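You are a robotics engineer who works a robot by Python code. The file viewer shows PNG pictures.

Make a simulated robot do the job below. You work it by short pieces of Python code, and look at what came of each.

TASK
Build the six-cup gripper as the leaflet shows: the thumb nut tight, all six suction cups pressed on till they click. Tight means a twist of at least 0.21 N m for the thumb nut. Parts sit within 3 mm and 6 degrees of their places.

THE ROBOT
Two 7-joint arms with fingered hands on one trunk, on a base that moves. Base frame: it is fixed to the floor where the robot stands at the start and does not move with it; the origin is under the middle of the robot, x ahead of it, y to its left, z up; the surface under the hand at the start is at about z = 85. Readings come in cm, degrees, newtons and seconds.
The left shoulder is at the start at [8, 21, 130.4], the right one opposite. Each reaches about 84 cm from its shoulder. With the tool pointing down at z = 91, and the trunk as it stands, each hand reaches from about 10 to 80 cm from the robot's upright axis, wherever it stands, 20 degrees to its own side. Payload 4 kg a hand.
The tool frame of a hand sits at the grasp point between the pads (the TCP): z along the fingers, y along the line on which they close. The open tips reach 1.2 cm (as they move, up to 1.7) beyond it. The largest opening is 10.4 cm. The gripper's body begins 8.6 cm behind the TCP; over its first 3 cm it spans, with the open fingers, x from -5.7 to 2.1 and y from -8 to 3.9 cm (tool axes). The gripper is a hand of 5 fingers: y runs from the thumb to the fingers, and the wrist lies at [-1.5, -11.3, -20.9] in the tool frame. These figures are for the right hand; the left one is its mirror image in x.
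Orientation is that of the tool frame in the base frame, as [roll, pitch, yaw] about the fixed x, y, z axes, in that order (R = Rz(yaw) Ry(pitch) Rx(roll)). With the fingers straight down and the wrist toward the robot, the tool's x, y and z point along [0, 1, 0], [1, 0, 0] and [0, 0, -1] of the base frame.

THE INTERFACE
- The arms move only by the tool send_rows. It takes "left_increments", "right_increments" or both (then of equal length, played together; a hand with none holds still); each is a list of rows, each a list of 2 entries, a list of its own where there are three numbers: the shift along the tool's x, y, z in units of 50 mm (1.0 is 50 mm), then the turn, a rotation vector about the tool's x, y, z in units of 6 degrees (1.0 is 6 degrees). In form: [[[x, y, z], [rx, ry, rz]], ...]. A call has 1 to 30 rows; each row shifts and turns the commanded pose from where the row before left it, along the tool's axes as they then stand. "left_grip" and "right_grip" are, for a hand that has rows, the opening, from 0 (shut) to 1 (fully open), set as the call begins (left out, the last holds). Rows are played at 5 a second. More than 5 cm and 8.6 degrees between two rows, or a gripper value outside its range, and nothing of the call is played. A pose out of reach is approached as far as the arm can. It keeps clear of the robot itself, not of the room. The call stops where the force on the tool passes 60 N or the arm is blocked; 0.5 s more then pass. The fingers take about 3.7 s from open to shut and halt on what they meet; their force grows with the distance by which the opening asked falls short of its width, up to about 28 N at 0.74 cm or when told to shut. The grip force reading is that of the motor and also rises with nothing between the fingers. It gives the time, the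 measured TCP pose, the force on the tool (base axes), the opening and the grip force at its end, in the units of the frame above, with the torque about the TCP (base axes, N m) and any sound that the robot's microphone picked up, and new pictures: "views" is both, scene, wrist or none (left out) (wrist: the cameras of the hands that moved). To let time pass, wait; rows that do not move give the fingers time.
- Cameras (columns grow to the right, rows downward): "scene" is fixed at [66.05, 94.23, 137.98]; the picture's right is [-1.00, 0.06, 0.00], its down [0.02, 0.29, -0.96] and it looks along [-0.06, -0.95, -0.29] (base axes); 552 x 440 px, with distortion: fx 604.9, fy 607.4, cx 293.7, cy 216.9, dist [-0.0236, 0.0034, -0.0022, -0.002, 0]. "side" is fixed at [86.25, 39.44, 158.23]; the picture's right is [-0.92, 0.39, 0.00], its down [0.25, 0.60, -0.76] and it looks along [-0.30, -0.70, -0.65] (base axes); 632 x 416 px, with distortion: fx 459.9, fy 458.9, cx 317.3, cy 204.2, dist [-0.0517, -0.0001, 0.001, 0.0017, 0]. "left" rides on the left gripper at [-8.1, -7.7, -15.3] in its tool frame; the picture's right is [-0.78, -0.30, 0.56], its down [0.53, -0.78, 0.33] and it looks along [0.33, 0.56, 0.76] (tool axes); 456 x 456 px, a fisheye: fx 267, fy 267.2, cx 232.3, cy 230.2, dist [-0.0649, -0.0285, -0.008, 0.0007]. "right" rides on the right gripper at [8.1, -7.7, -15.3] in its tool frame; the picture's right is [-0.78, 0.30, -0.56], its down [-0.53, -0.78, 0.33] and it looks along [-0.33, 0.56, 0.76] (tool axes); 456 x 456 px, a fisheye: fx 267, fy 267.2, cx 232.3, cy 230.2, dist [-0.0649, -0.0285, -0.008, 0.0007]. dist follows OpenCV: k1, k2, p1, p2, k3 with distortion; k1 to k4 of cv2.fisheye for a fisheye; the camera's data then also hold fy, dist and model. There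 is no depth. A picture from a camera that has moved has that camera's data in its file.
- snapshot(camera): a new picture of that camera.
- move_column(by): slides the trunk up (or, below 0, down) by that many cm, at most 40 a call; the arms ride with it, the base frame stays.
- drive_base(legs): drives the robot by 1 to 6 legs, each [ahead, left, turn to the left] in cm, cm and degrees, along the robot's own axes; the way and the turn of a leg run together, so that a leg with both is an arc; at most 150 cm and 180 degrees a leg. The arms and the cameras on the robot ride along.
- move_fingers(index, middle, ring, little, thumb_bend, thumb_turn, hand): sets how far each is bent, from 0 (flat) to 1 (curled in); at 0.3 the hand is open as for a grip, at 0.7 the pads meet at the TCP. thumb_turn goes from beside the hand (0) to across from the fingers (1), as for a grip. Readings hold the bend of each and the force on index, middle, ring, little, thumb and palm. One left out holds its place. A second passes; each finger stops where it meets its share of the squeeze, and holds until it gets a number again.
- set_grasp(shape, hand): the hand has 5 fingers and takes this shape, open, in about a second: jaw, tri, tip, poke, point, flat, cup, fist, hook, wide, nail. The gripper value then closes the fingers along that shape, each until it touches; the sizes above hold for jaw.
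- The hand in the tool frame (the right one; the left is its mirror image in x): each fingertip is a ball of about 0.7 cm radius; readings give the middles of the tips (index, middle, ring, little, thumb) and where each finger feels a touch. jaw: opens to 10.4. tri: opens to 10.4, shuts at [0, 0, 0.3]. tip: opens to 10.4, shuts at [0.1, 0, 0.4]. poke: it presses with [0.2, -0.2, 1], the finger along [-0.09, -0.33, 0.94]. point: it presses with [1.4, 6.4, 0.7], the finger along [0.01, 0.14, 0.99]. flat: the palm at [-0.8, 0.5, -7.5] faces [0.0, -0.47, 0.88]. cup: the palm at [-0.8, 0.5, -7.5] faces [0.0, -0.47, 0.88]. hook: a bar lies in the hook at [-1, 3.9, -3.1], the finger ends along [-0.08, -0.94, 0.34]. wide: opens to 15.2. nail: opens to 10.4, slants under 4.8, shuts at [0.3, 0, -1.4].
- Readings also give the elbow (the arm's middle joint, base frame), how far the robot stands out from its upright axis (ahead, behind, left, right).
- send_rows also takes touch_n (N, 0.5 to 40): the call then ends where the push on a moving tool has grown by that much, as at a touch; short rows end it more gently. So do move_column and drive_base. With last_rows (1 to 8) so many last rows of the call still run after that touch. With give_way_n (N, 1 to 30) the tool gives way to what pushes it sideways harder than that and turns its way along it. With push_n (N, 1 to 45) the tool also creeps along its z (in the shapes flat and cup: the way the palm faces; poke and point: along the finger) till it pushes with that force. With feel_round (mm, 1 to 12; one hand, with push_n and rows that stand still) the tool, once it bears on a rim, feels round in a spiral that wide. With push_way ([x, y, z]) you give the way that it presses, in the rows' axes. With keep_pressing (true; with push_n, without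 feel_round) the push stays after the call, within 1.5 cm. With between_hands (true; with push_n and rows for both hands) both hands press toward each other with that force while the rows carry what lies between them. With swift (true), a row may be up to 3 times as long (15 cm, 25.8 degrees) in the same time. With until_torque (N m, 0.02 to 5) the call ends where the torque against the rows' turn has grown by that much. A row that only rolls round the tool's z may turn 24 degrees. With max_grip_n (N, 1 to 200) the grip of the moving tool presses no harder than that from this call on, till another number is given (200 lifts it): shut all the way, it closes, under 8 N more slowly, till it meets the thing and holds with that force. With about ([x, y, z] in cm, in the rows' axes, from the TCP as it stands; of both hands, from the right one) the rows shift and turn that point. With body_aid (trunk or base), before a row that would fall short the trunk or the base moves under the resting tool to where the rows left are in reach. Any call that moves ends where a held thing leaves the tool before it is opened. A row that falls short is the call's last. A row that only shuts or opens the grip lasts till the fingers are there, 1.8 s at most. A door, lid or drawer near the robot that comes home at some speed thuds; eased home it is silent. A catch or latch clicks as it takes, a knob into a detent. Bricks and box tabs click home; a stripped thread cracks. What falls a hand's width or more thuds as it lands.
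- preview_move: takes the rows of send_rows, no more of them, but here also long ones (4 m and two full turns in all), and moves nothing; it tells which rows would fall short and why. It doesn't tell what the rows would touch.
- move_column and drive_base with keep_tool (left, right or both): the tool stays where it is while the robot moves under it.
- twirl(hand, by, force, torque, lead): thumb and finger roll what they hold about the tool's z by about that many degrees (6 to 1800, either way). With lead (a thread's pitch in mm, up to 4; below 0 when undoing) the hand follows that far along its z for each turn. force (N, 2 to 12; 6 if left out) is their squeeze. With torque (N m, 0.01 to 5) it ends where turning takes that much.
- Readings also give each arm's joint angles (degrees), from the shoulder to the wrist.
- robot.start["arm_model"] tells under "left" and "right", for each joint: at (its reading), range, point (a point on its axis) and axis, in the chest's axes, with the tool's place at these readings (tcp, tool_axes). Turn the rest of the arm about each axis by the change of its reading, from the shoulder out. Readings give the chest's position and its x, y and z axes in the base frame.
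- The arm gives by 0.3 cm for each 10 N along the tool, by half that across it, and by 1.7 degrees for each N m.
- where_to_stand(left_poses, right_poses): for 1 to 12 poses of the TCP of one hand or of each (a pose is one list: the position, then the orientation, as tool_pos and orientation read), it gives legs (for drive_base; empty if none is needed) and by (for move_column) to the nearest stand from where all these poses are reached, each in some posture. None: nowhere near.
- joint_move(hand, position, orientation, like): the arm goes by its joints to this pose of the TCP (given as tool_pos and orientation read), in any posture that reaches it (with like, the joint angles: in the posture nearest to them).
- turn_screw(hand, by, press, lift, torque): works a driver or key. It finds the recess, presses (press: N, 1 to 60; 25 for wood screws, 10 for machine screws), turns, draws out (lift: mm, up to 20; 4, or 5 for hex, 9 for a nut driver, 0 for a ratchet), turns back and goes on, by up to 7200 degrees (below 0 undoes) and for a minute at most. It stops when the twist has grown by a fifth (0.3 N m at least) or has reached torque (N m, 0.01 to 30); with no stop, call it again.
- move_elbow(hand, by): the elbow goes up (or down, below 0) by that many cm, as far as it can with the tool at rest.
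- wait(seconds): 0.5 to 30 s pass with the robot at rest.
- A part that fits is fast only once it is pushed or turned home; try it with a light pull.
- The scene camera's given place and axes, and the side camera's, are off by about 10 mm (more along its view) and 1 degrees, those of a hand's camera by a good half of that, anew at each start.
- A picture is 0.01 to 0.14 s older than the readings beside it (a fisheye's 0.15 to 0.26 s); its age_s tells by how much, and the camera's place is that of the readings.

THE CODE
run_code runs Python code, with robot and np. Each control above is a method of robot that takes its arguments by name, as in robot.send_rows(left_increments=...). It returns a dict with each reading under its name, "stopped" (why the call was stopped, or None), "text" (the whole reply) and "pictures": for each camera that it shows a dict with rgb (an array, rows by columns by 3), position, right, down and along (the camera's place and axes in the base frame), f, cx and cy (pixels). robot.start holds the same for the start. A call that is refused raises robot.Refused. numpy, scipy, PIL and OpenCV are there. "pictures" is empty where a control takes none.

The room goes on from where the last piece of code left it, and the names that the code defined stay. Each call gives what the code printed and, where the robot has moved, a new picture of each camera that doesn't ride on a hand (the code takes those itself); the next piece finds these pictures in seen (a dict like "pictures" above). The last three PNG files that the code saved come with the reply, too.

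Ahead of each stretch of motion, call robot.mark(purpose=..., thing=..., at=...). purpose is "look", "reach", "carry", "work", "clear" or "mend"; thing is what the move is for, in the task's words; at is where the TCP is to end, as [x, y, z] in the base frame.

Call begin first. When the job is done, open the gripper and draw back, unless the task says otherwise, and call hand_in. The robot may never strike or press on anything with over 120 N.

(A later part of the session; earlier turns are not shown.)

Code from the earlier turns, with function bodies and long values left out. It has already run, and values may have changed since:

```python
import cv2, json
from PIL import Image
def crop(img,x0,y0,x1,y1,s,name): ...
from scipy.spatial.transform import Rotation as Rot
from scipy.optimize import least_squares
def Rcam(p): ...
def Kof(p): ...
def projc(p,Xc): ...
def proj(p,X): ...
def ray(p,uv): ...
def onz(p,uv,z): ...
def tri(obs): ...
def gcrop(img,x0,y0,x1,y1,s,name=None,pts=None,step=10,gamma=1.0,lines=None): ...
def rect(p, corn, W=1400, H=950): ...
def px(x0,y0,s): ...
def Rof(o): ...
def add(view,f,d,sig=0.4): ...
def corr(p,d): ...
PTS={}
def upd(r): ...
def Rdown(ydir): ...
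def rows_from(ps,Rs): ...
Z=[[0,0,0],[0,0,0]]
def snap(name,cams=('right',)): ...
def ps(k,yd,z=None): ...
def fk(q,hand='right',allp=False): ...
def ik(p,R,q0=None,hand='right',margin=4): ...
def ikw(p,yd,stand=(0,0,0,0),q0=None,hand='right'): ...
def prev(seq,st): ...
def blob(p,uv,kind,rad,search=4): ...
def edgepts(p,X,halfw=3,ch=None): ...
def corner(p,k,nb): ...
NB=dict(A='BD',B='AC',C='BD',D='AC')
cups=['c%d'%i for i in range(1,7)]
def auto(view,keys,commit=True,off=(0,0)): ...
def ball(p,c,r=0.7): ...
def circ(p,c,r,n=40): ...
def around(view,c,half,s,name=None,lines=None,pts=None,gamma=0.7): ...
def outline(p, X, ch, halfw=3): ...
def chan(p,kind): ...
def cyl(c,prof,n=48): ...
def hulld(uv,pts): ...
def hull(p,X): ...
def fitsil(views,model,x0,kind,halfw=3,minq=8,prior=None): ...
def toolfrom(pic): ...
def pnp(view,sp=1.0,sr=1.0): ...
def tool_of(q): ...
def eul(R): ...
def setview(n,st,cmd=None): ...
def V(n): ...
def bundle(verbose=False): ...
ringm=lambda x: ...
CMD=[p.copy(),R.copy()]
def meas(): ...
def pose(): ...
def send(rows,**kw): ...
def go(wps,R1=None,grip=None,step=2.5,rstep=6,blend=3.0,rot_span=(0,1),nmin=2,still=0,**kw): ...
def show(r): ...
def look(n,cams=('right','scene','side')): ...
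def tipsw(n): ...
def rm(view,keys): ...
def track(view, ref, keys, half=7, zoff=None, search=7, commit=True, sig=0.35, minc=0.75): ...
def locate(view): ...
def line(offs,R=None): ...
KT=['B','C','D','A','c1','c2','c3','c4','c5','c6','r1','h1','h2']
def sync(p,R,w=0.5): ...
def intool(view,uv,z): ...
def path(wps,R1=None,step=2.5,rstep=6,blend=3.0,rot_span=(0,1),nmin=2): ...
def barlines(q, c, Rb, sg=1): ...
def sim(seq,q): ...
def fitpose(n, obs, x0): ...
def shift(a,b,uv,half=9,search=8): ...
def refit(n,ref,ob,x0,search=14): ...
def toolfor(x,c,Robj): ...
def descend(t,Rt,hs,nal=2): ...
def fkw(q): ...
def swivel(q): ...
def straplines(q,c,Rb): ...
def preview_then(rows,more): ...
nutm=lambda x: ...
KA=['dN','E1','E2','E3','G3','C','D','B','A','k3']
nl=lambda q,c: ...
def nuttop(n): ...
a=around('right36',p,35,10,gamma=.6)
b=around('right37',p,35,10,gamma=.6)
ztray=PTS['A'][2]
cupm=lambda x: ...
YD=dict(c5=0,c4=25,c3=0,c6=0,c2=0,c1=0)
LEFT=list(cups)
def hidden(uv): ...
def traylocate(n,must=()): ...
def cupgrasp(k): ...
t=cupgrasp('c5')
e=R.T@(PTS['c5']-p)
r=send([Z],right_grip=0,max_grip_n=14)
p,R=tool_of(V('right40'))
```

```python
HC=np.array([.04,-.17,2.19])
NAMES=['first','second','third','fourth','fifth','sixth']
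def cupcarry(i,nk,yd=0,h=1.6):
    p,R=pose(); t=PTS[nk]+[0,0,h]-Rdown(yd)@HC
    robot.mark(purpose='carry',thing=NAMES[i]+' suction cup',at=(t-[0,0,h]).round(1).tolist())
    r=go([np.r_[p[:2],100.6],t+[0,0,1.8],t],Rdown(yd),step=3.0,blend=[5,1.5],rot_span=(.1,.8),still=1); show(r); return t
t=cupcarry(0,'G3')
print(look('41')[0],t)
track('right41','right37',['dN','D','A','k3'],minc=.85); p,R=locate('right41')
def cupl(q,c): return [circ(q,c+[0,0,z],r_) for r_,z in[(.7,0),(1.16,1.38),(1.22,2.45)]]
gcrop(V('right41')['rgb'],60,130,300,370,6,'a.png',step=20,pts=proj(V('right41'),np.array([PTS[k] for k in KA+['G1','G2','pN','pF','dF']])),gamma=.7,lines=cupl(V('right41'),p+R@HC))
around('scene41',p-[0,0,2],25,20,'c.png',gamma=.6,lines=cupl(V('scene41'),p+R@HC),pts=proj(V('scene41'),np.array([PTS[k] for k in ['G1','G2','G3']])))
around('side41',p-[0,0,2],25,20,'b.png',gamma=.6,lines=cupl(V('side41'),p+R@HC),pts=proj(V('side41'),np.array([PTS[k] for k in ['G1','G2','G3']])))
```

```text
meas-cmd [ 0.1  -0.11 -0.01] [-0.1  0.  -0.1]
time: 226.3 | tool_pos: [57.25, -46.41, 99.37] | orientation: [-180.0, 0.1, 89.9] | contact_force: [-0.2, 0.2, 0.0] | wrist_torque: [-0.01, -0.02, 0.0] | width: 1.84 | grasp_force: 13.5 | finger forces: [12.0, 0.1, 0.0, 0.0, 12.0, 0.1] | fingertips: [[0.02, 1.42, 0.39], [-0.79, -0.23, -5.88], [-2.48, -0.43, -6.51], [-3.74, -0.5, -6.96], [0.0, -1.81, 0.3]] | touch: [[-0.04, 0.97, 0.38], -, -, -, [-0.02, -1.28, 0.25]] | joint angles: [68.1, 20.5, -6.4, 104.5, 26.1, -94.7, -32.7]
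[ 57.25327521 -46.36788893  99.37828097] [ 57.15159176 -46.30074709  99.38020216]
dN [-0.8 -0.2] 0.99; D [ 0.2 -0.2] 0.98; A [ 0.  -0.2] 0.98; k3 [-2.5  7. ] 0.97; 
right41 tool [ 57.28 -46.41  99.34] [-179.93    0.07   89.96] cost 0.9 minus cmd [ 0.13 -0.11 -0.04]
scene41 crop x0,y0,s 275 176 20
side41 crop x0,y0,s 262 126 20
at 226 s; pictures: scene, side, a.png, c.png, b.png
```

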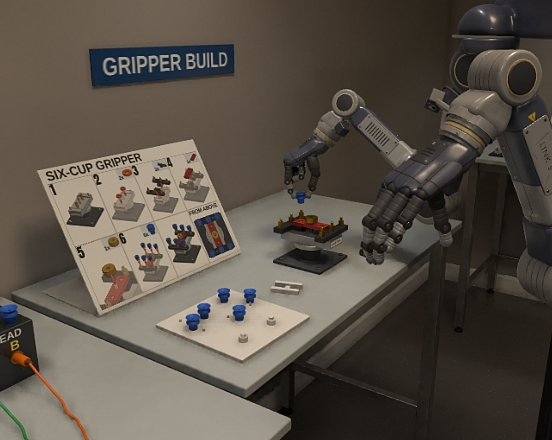

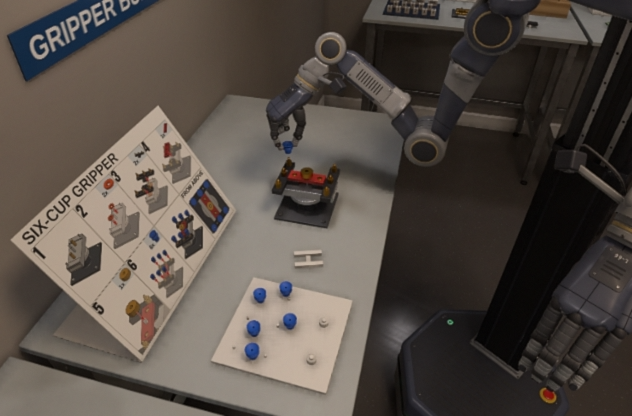

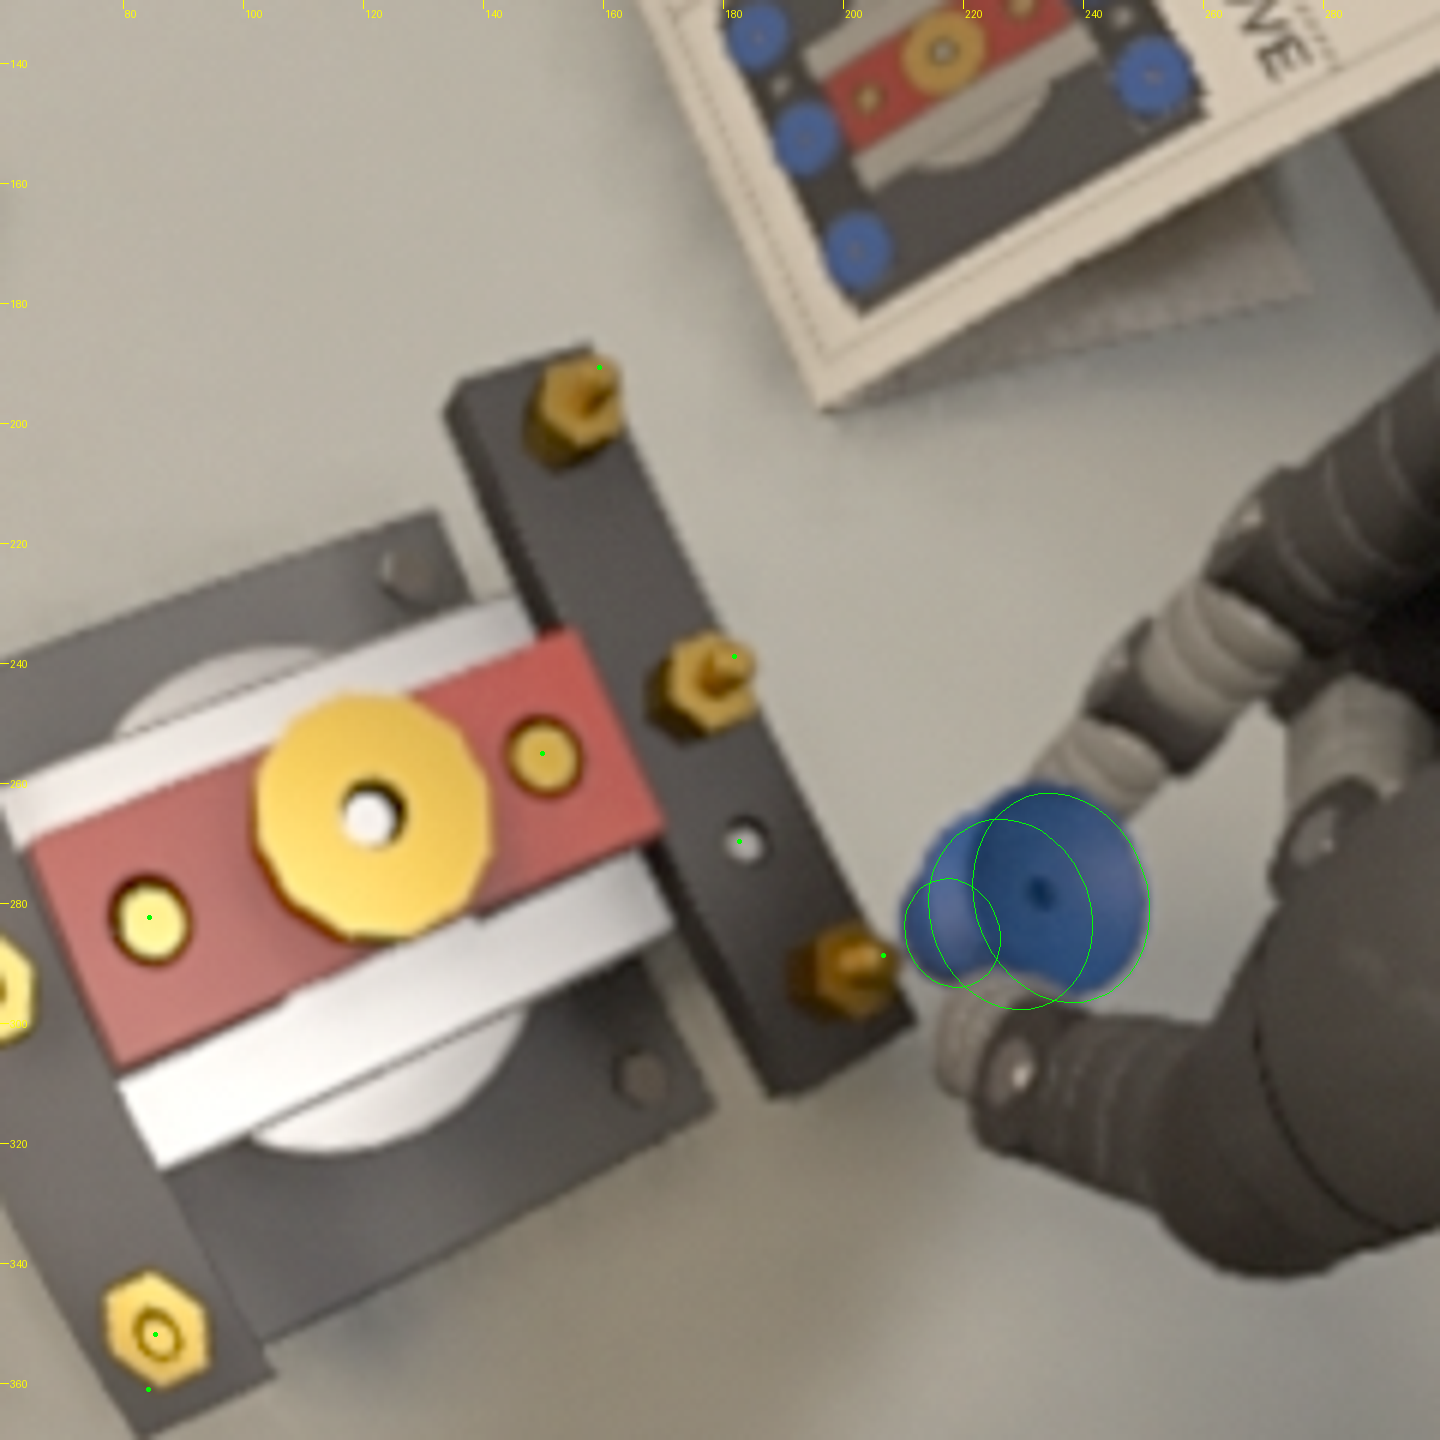

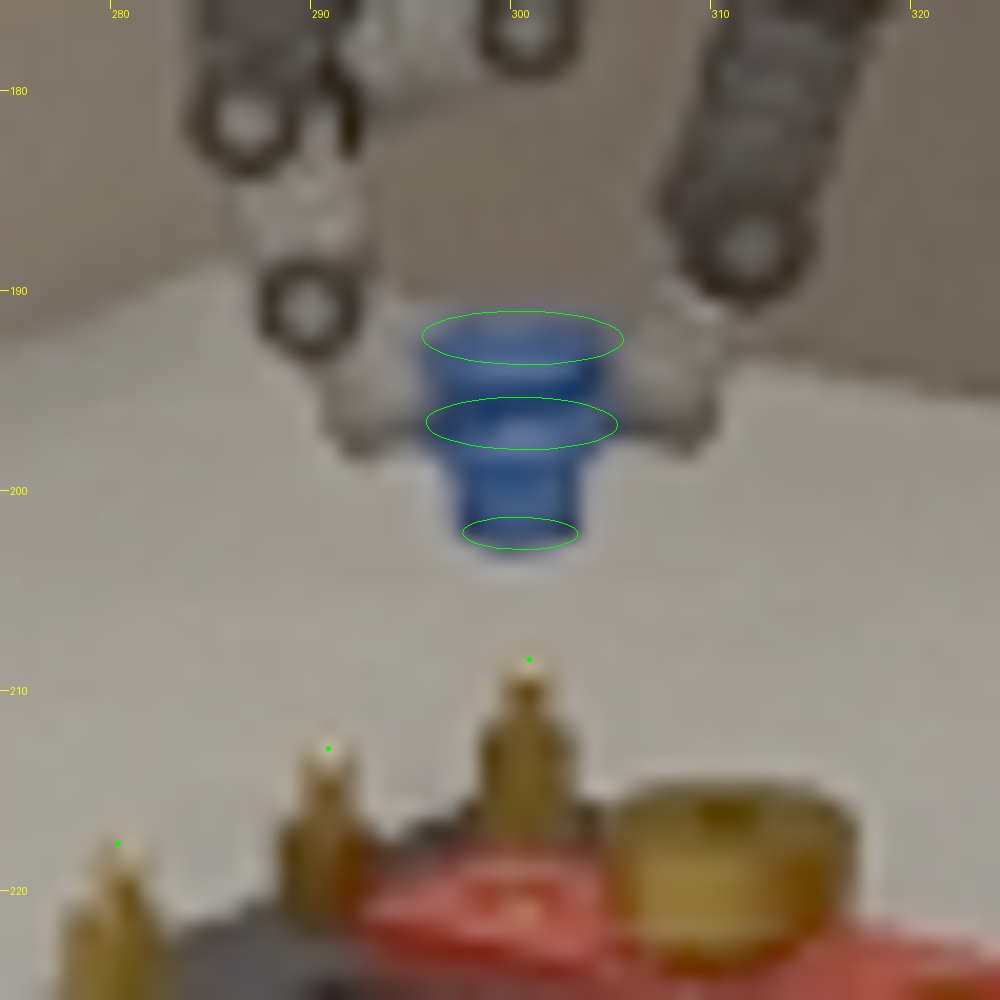

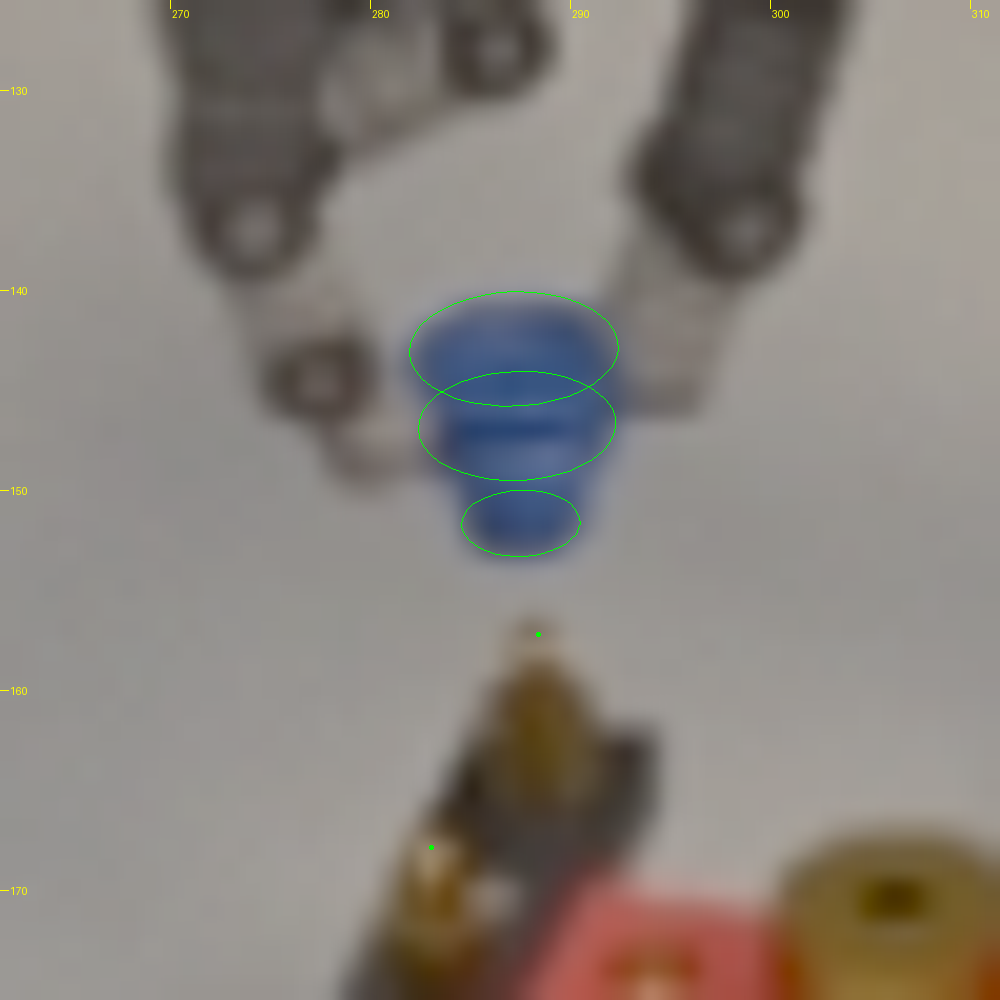

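```python
add('right41',px(60,130,6),dict(pN=(152,921),pF=(545,757),G1=(600,372),G2=(735,661),G3=(881,962),E3=(158,1335),st=(369,818)),.35)
p,R=locate('right41')
PTS['dF']=onz(V('right41'),px(60,130,6)(742,845),PTS['dN'][2])[0]
def cupfit(n,zp=2.19):
    q=V('right'+n); p,R=tool_of(q)
    dot=blob(q,proj(q,p+R@(HC-[0,0,2.12]))[0],'cup',2.2,search=7)[0]
    L=cyl([0,0,0],[(.68,0),(1.16,-1.38),(1.22,-2.45)])
    def W(x,L): return p+(x[:3]+L@Rot.from_rotvec(np.radians([x[3],x[4],0])).as_matrix().T)@R.T
    x=np.r_[intool('right'+n,dot,zp-2.12)+[0,0,2.12],0,0]
    for it in range(3):
        E=[]
        for c in('right','scene','side'):
            v=V(c+n); e,g=outline(v,W(x,L),chan(v,'blue'),2)
            b=proj(v,W(x,np.zeros((1,3))))[0]; sc=v['f']/np.linalg.norm(p-v['position'])
            ok=(g>5)&((np.linalg.norm(e-b,axis=1)<.8*sc) if c!='right' else (e[:,1]<289))
            E.append((v,e[ok]))
        f=lambda x:np.concatenate([hulld(proj(v,W(x,L)),e)/.8 for v,e in E if len(e)]+[(proj(q,W(x,np.array([[0,0,-2.12]])))[0]-dot)/.2,[(x[2]-zp)/.06],x[3:]/2.5])
        x=least_squares(f,x,loss='soft_l1').x
    print('cup bottom in tool',x.round(2),[len(e) for v,e in E]); return x
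x=cupfit('41'); print('bottom - nipple',(p+R@x[:3]-PTS['G3']).round(2))
CMD[0]=CMD[0]+(p-CMD[0])*.75; CMD[1]=Rot.from_matrix([CMD[1],R]).mean().as_matrix()
Rt=Rdown(0); t=PTS['G3']-Rt@x[:3]
r=send(descend(t,Rt,[1.2,.75,.4,.25])+[Z])
look('42'); KG=['pN','pF','st','dF','dN','E1','E2','E3','G1','G2','G3','D','A']
def baselocate(n,skip=(),ref='right41'):
    q=V('right'+n); ks=[k for k in KG if k not in skip and not hidden(proj(q,PTS[k])[0]) and np.linalg.norm(proj(q,PTS[k])[0]-[229,279])>28 and not hidden(proj(V(ref),PTS[k])[0])]
    track('right'+n,ref,ks,minc=.9,half=6); return locate('right'+n)
p,R=baselocate('42',['G3']); x=cupfit('42'); print('bottom - nipple',(p+R@x[:3]-PTS['G3']).round(2))
around('scene42',p-[0,0,2],25,20,'c.png',gamma=.6); around('side42',p-[0,0,2],25,20,'b.png',gamma=.6); around('right42',p-[0,0,2],45,11,'a.png',gamma=.6,lines=cupl(V('right42'),p+R@x[:3]))
```

```text
right41 tool [ 57.29 -46.36  99.4 ] [-179.92    0.14   90.  ] cost 6.9 minus cmd [ 0.14 -0.06  0.02]
cup bottom in tool [ 0.17 -0.16  2.1   0.14 -0.82] [32, 12, 12]
bottom - nipple [0.15 0.07 1.71]
meas-cmd [-0.07 -0.1   0.05] [-0.1  0.  -0.1]
pN [0.2 1.2] 0.99; pF [0.2 1.5] 0.99; st [0.2 1.5] 0.99; dF [0.2 1.5] 0.99; dN [0.2 1.2] 0.99; E1 [0.2 1.8] 0.96; E2 [0.2 1.5] 0.98; E3 [0.2 1.5] 0.99; G1 [0.2 1.8] 0.98; G2 [0.  1.8] 0.98; D [0.2 0.2] 0.99; 
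right42 tool [ 57.15 -46.41  98.03] [-179.97    0.09   89.94] cost 2.9 minus cmd [0.01 0.02 0.1 ]
cup bottom in tool [ 0.17 -0.15  2.12 -0.06 -0.55] [31, 11, 12]
bottom - nipple [0.02 0.02 0.33]
scene42 crop x0,y0,s 275 182 20
side42 crop x0,y0,s 262 130 20
right42 crop x0,y0,s 176 238 11
at 228 s; pictures: scene, side, c.png, b.png, a.png
```

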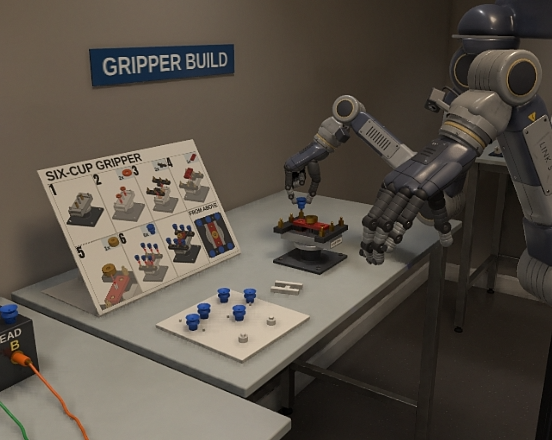

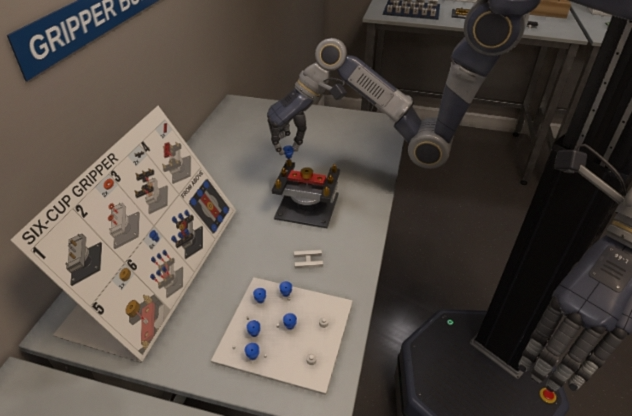

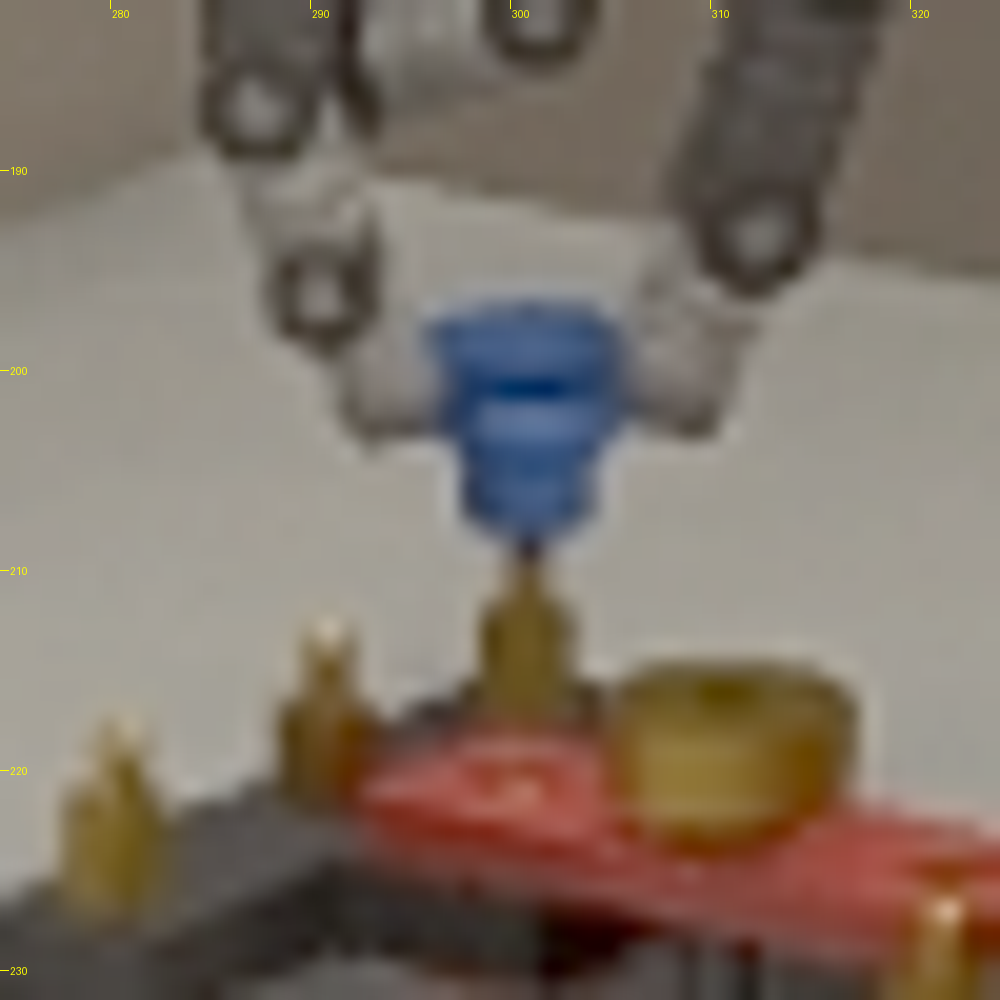

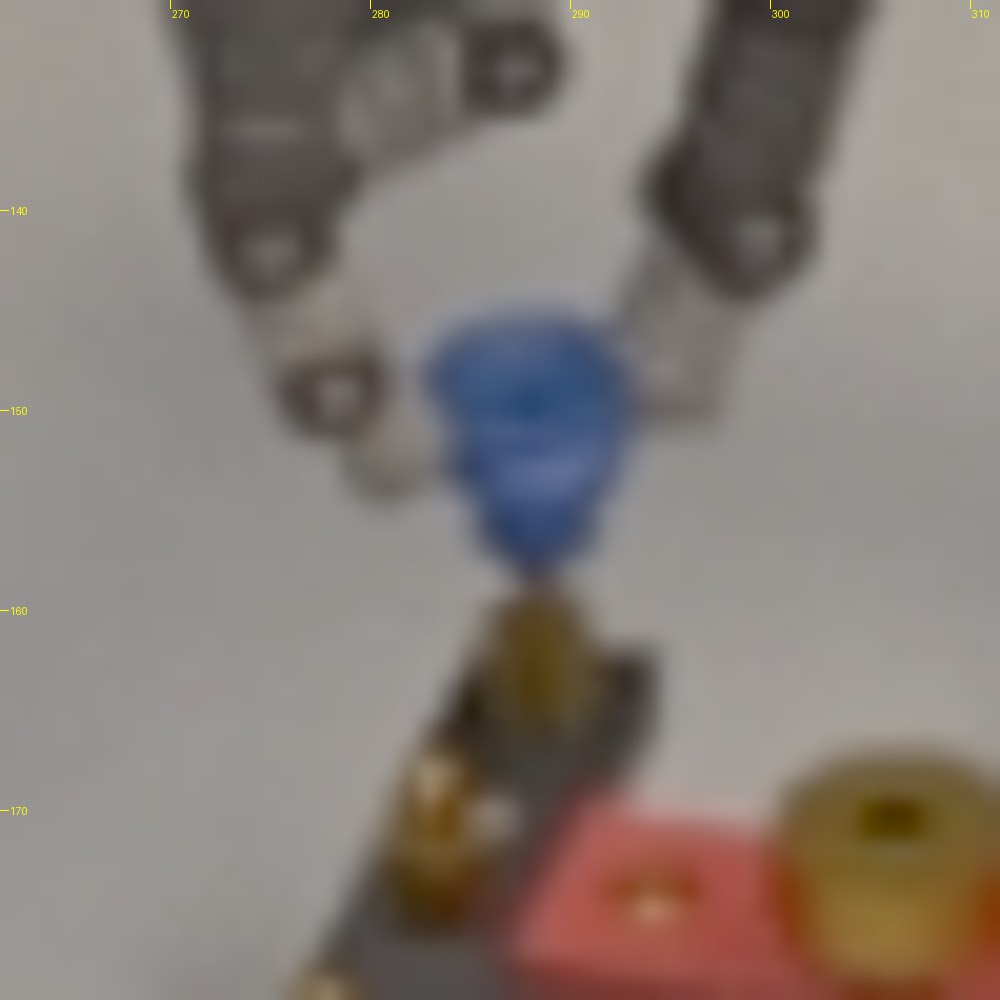

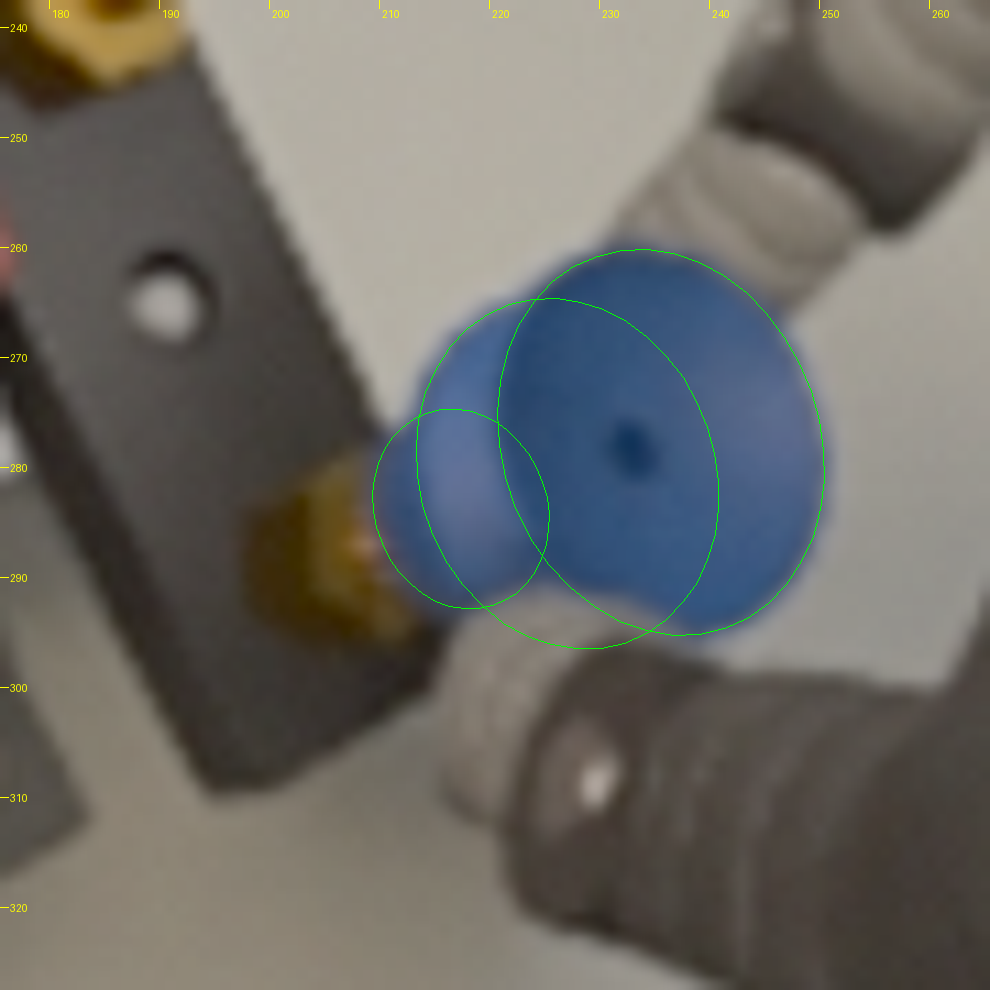

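```python
robot.mark(purpose='work',thing='first suction cup',at=(t-[0,0,.85]).round(1).tolist())
CMD[0]=p.copy(); t=PTS['G3']-Rt@x[:3]
r=send(descend(t,Rt,list(np.arange(.2,-1.3,-.1)),nal=1),touch_n=5); show(r)
look('43'); p,R=baselocate('43',['G3']); x=cupfit('43',2.12); print('bottom - nipple',(p+R@x[:3]-PTS['G3']).round(2))
around('scene43',p-[0,0,2],25,20,'c.png',gamma=.6); around('right43',p-[0,0,2],45,11,'a.png',gamma=.6,lines=cupl(V('right43'),p+R@x[:3]))
```

```text
time: 231.0 | tool_pos: [57.09, -46.62, 97.05] | orientation: [-180.0, 0.1, 89.9] | contact_force: [0.2, -0.2, 1.9] | wrist_torque: [0.01, 0.0, 0.04] | width: 1.83 | grasp_force: 14.2 | finger forces: [12.8, 0.1, 0.1, 0.0, 12.4, 0.0] | fingertips: [[-0.02, 1.59, 0.44], [-0.79, -0.23, -5.88], [-2.48, -0.43, -6.51], [-3.74, -0.5, -6.96], [0.07, -1.84, 0.15]] | touch: [[0.14, 1.05, 0.36], -, -, -, [0.09, -1.29, 0.26]] | joint angles: [68.2, 17.4, -6.0, 102.8, 25.9, -90.6, -35.3] | trunk travel left (down, up): [-68.0, 16.0] | stopped in row 14 (right hand): the force on the tool changed by as much as was asked; the commanded pose now lies on the row's line, as far along as the tool got
pN [1.2 0.5] 0.98; pF [1.2 0.2] 0.98; st [1.5 0.2] 0.99; dF [1.  0.5] 0.98; dN [1. 0.] 0.99; E1 [1.2 0.8] 0.87; E2 [1.2 0.5] 0.98; E3 [1.2 0.8] 0.97; G1 [1.2 1.2] 0.94; G2 [1.  0.8] 0.95; D [ 0.8 -0.2] 0.99; 
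right43 tool [ 57.11 -46.54  96.98] [180.     0.09  89.93] cost 4.5 minus cmd [ 0.02  0.08 -0.07]
cup bottom in tool [ 0.27 -0.14  2.08  0.76  0.85] [32, 11, 12]
bottom - nipple [-0.02 -0.01 -0.69]
scene43 crop x0,y0,s 275 186 20
right43 crop x0,y0,s 176 238 11
at 231 s; pictures: scene, side, c.png, a.png
```

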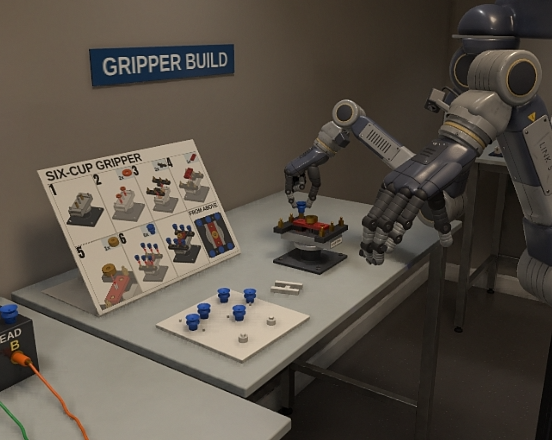

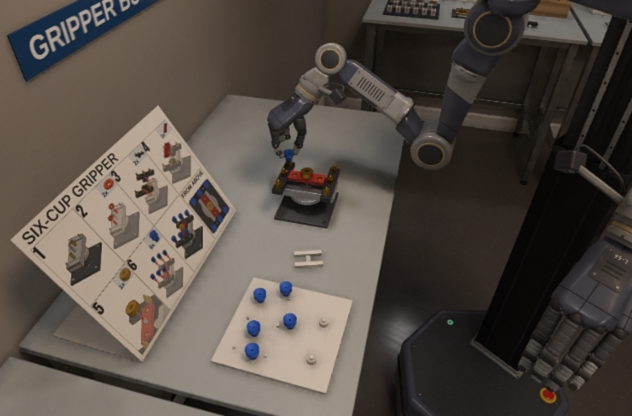

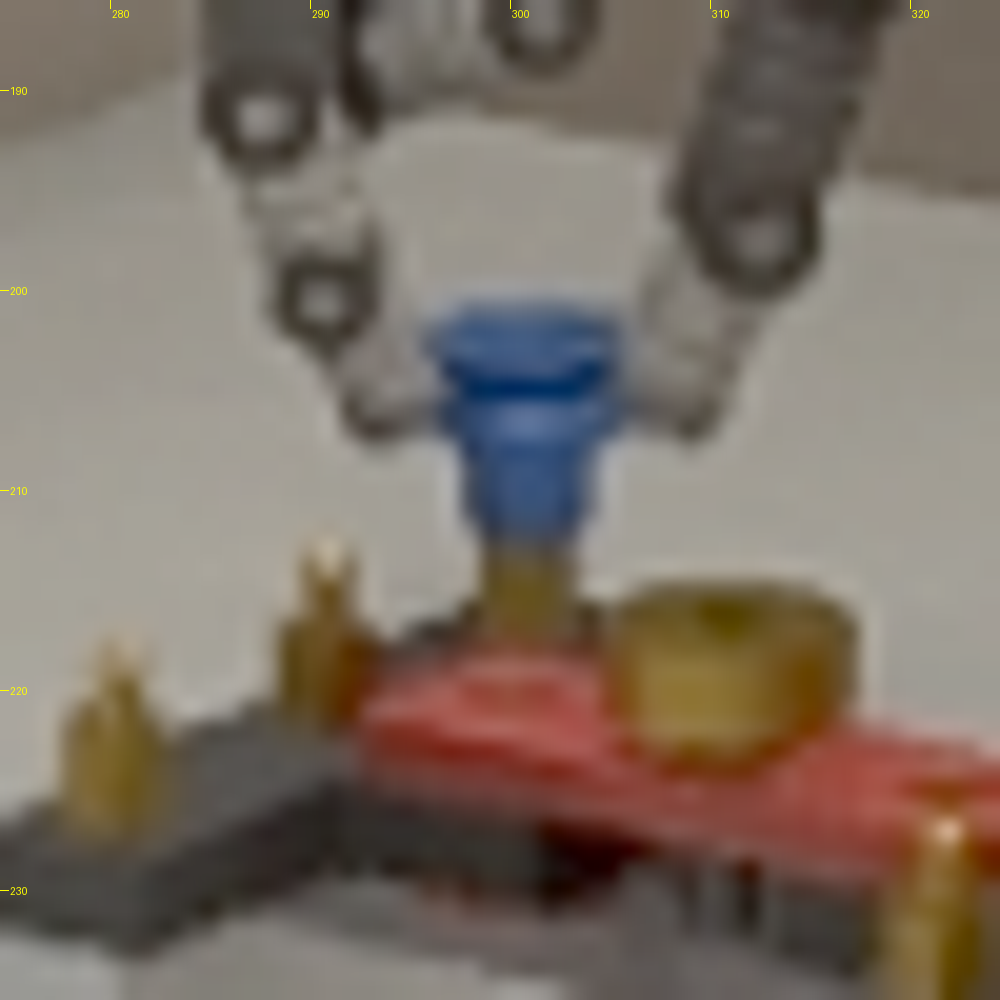

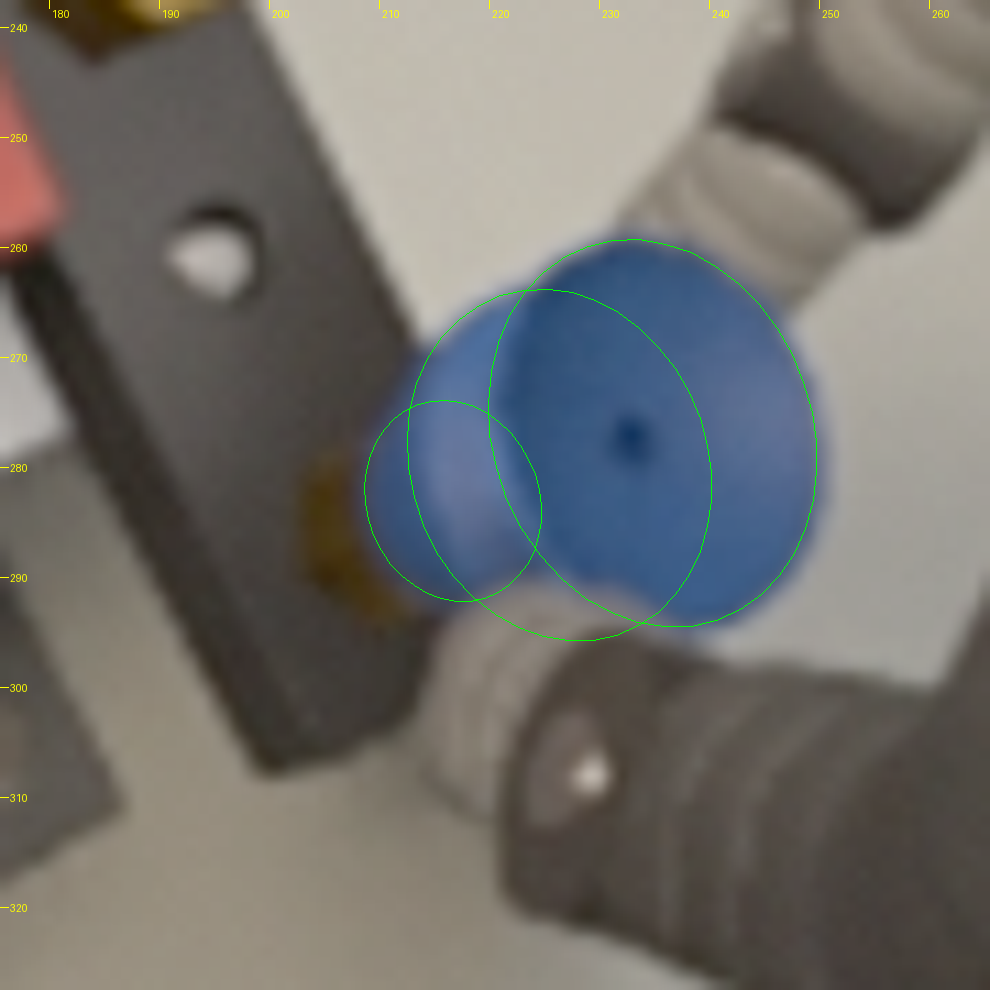

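```python
r=send([Z]*6,push_n=14,max_grip_n=20); show(r)
look('44'); p,R=baselocate('44',['G3']); x=cupfit('44',2.05); print('bottom - nipple',(p+R@x[:3]-PTS['G3']).round(2))
around('scene44',p-[0,0,2],25,20,'c.png',gamma=.6); around('right44',p-[0,0,2],45,11,'a.png',gamma=.6)
```

```text
time: 232.6 | tool_pos: [57.04, -46.36, 96.76] | orientation: [179.5, 0.4, 90.1] | contact_force: [-1.7, 3.1, 14.6] | mean force: [-0.1, 2.14, 10.89] | wrist_torque: [0.0, 0.01, 0.13] | width: 1.57 | grasp_force: 19.7 | finger forces: [21.6, 0.0, 0.1, 0.0, 22.7, 0.1] | fingertips: [[0.04, 1.38, 0.37], [-0.79, -0.23, -5.88], [-2.48, -0.43, -6.51], [-3.74, -0.5, -6.96], [-0.22, -1.76, 0.1]] | touch: [[0.01, 1.16, 0.38], -, -, -, [-0.1, -1.27, 0.22]] | joint angles: [68.2, 17.0, -6.0, 102.3, 26.0, -89.5, -36.0] | trunk travel left (down, up): [-68.0, 16.0] | heard: snap
pN [0.  0.5] 0.98; pF [0.  0.5] 0.98; st [0.2 0.2] 0.99; dF [-0.2  0.5] 0.97; dN [0.  0.2] 0.99; E1 [0.  1.2] 0.85; E2 [-0.2  0.5] 0.97; E3 [-0.2  0.8] 0.97; G1 [0.  1.5] 0.92; G2 [-0.2  1.2] 0.93; D [0.5 0. ] 0.99; 
right44 tool [ 57.12 -46.37  96.78] [179.5    0.42  90.23] cost 6.3 minus cmd [ 0.08 -0.01  0.02]
cup bottom in tool [ 0.1  -0.13  2.01  0.15  0.73] [31, 10, 12]
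bottom - nipple [ 0.02 -0.02 -0.83]
scene44 crop x0,y0,s 275 187 20
right44 crop x0,y0,s 176 238 11
at 233 s; pictures: scene, side, c.png, a.png
```

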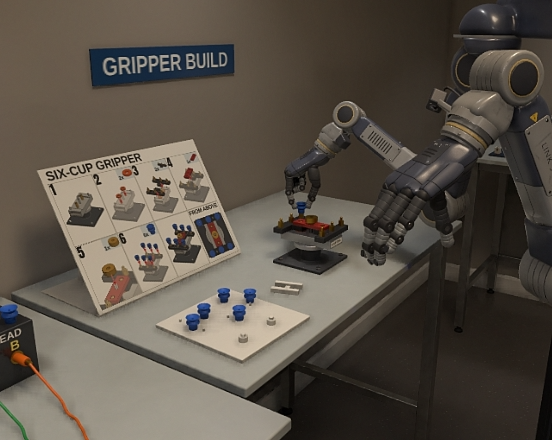

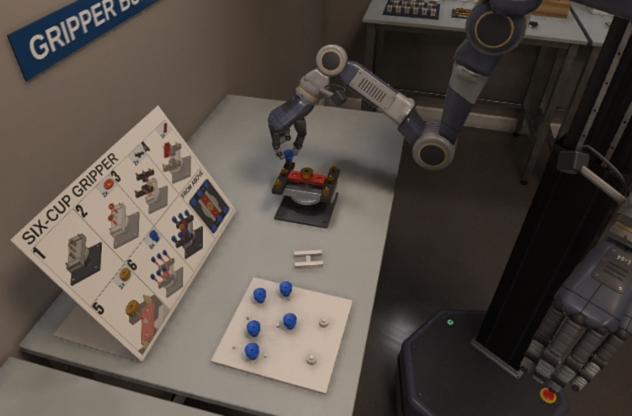

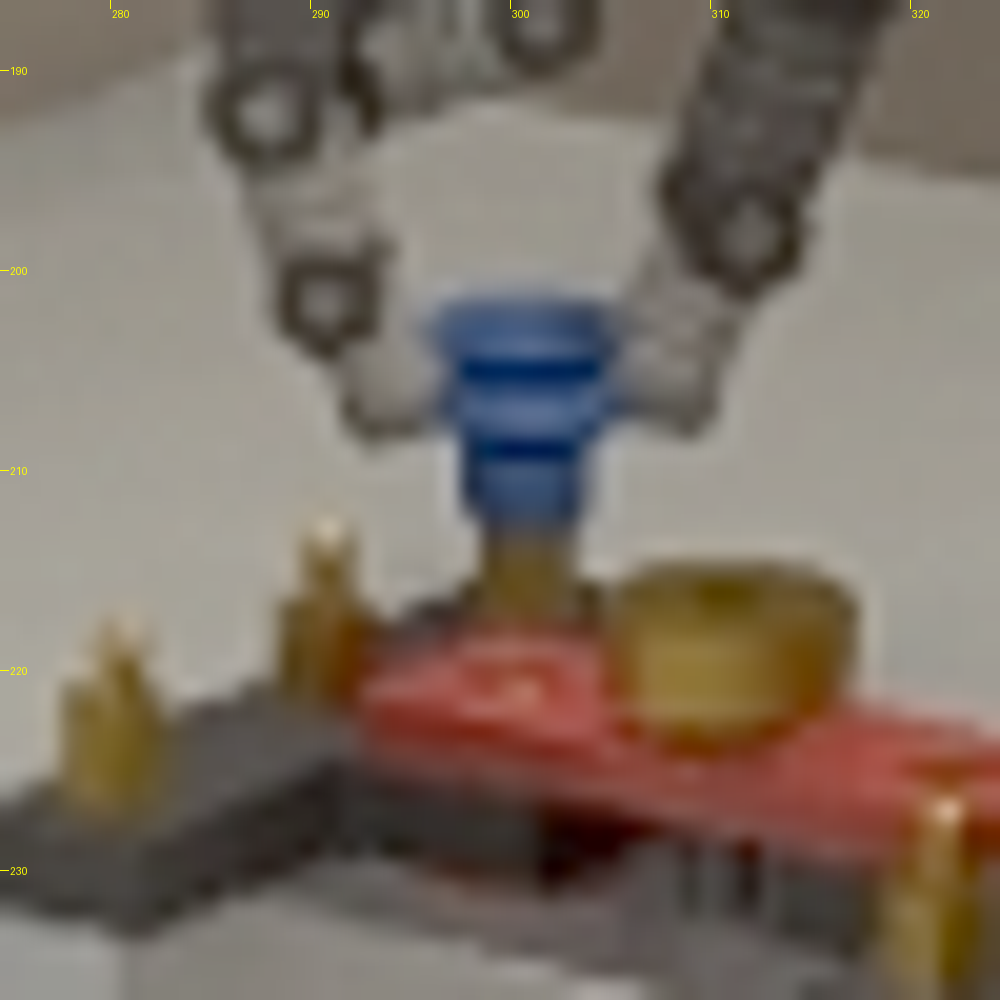

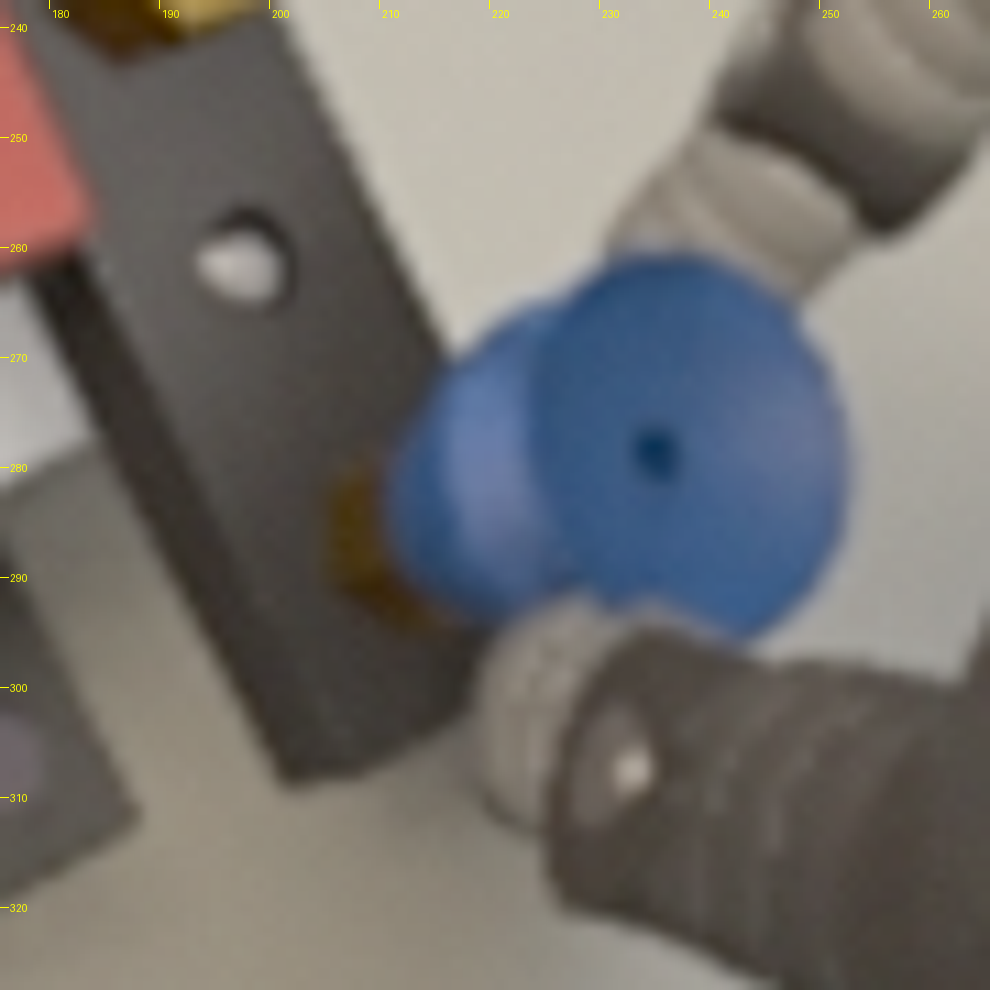

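```python
z0=r['right_tool_pos'][2]
r=send([Z]*5,push_n=3,push_way=[0,0,-1]); show(r); print('rise',r['right_tool_pos'][2]-z0)
look('45'); p,R=baselocate('45',['G3']); x=cupfit('45',2.1); print('bottom - nipple',(p+R@x[:3]-PTS['G3']).round(2))
```

```text
time: 234.0 | tool_pos: [56.95, -46.72, 97.38] | orientation: [180.0, 0.1, 89.9] | contact_force: [-0.1, -1.1, 0.2] | mean force: [0.38, 0.24, 1.03] | wrist_torque: [-0.03, 0.01, 0.0] | width: 1.58 | grasp_force: 19.9 | finger forces: [18.5, 0.0, 0.0, 0.1, 18.6, 0.1] | fingertips: [[0.04, 1.38, 0.37], [-0.79, -0.23, -5.88], [-2.48, -0.43, -6.51], [-3.74, -0.5, -6.96], [0.6, -1.7, 0.31]] | touch: [[0.13, 1.06, 0.41], -, -, -, [0.49, -1.26, 0.31]] | joint angles: [68.1, 17.9, -5.7, 103.1, 25.8, -91.4, -35.2] | trunk travel left (down, up): [-68.0, 16.0] | heard: pop
rise 0.6199999999999903
pN [0.2 0.8] 0.99; pF [0.5 0.8] 0.99; st [0.5 0.8] 0.99; dF [0.5 0.8] 0.99; dN [0.  0.8] 0.99; E1 [0.2 1.5] 0.89; E2 [0.5 1.2] 0.98; E3 [0.5 1.2] 0.98; G1 [0.8 1.5] 0.93; G2 [0.5 1.2] 0.96; D [ 0.2 -0.2] 0.99; 
right45 tool [ 57.07 -46.69  97.36] [-179.99    0.11   89.91] cost 4.7 minus cmd [ 0.12  0.03 -0.02]
cup bottom in tool [ 0.48 -0.04  2.1  -0.42  0.79] [37, 11, 12]
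bottom - nipple [ 0.05  0.04 -0.33]
at 234 s; pictures: scene, side
```

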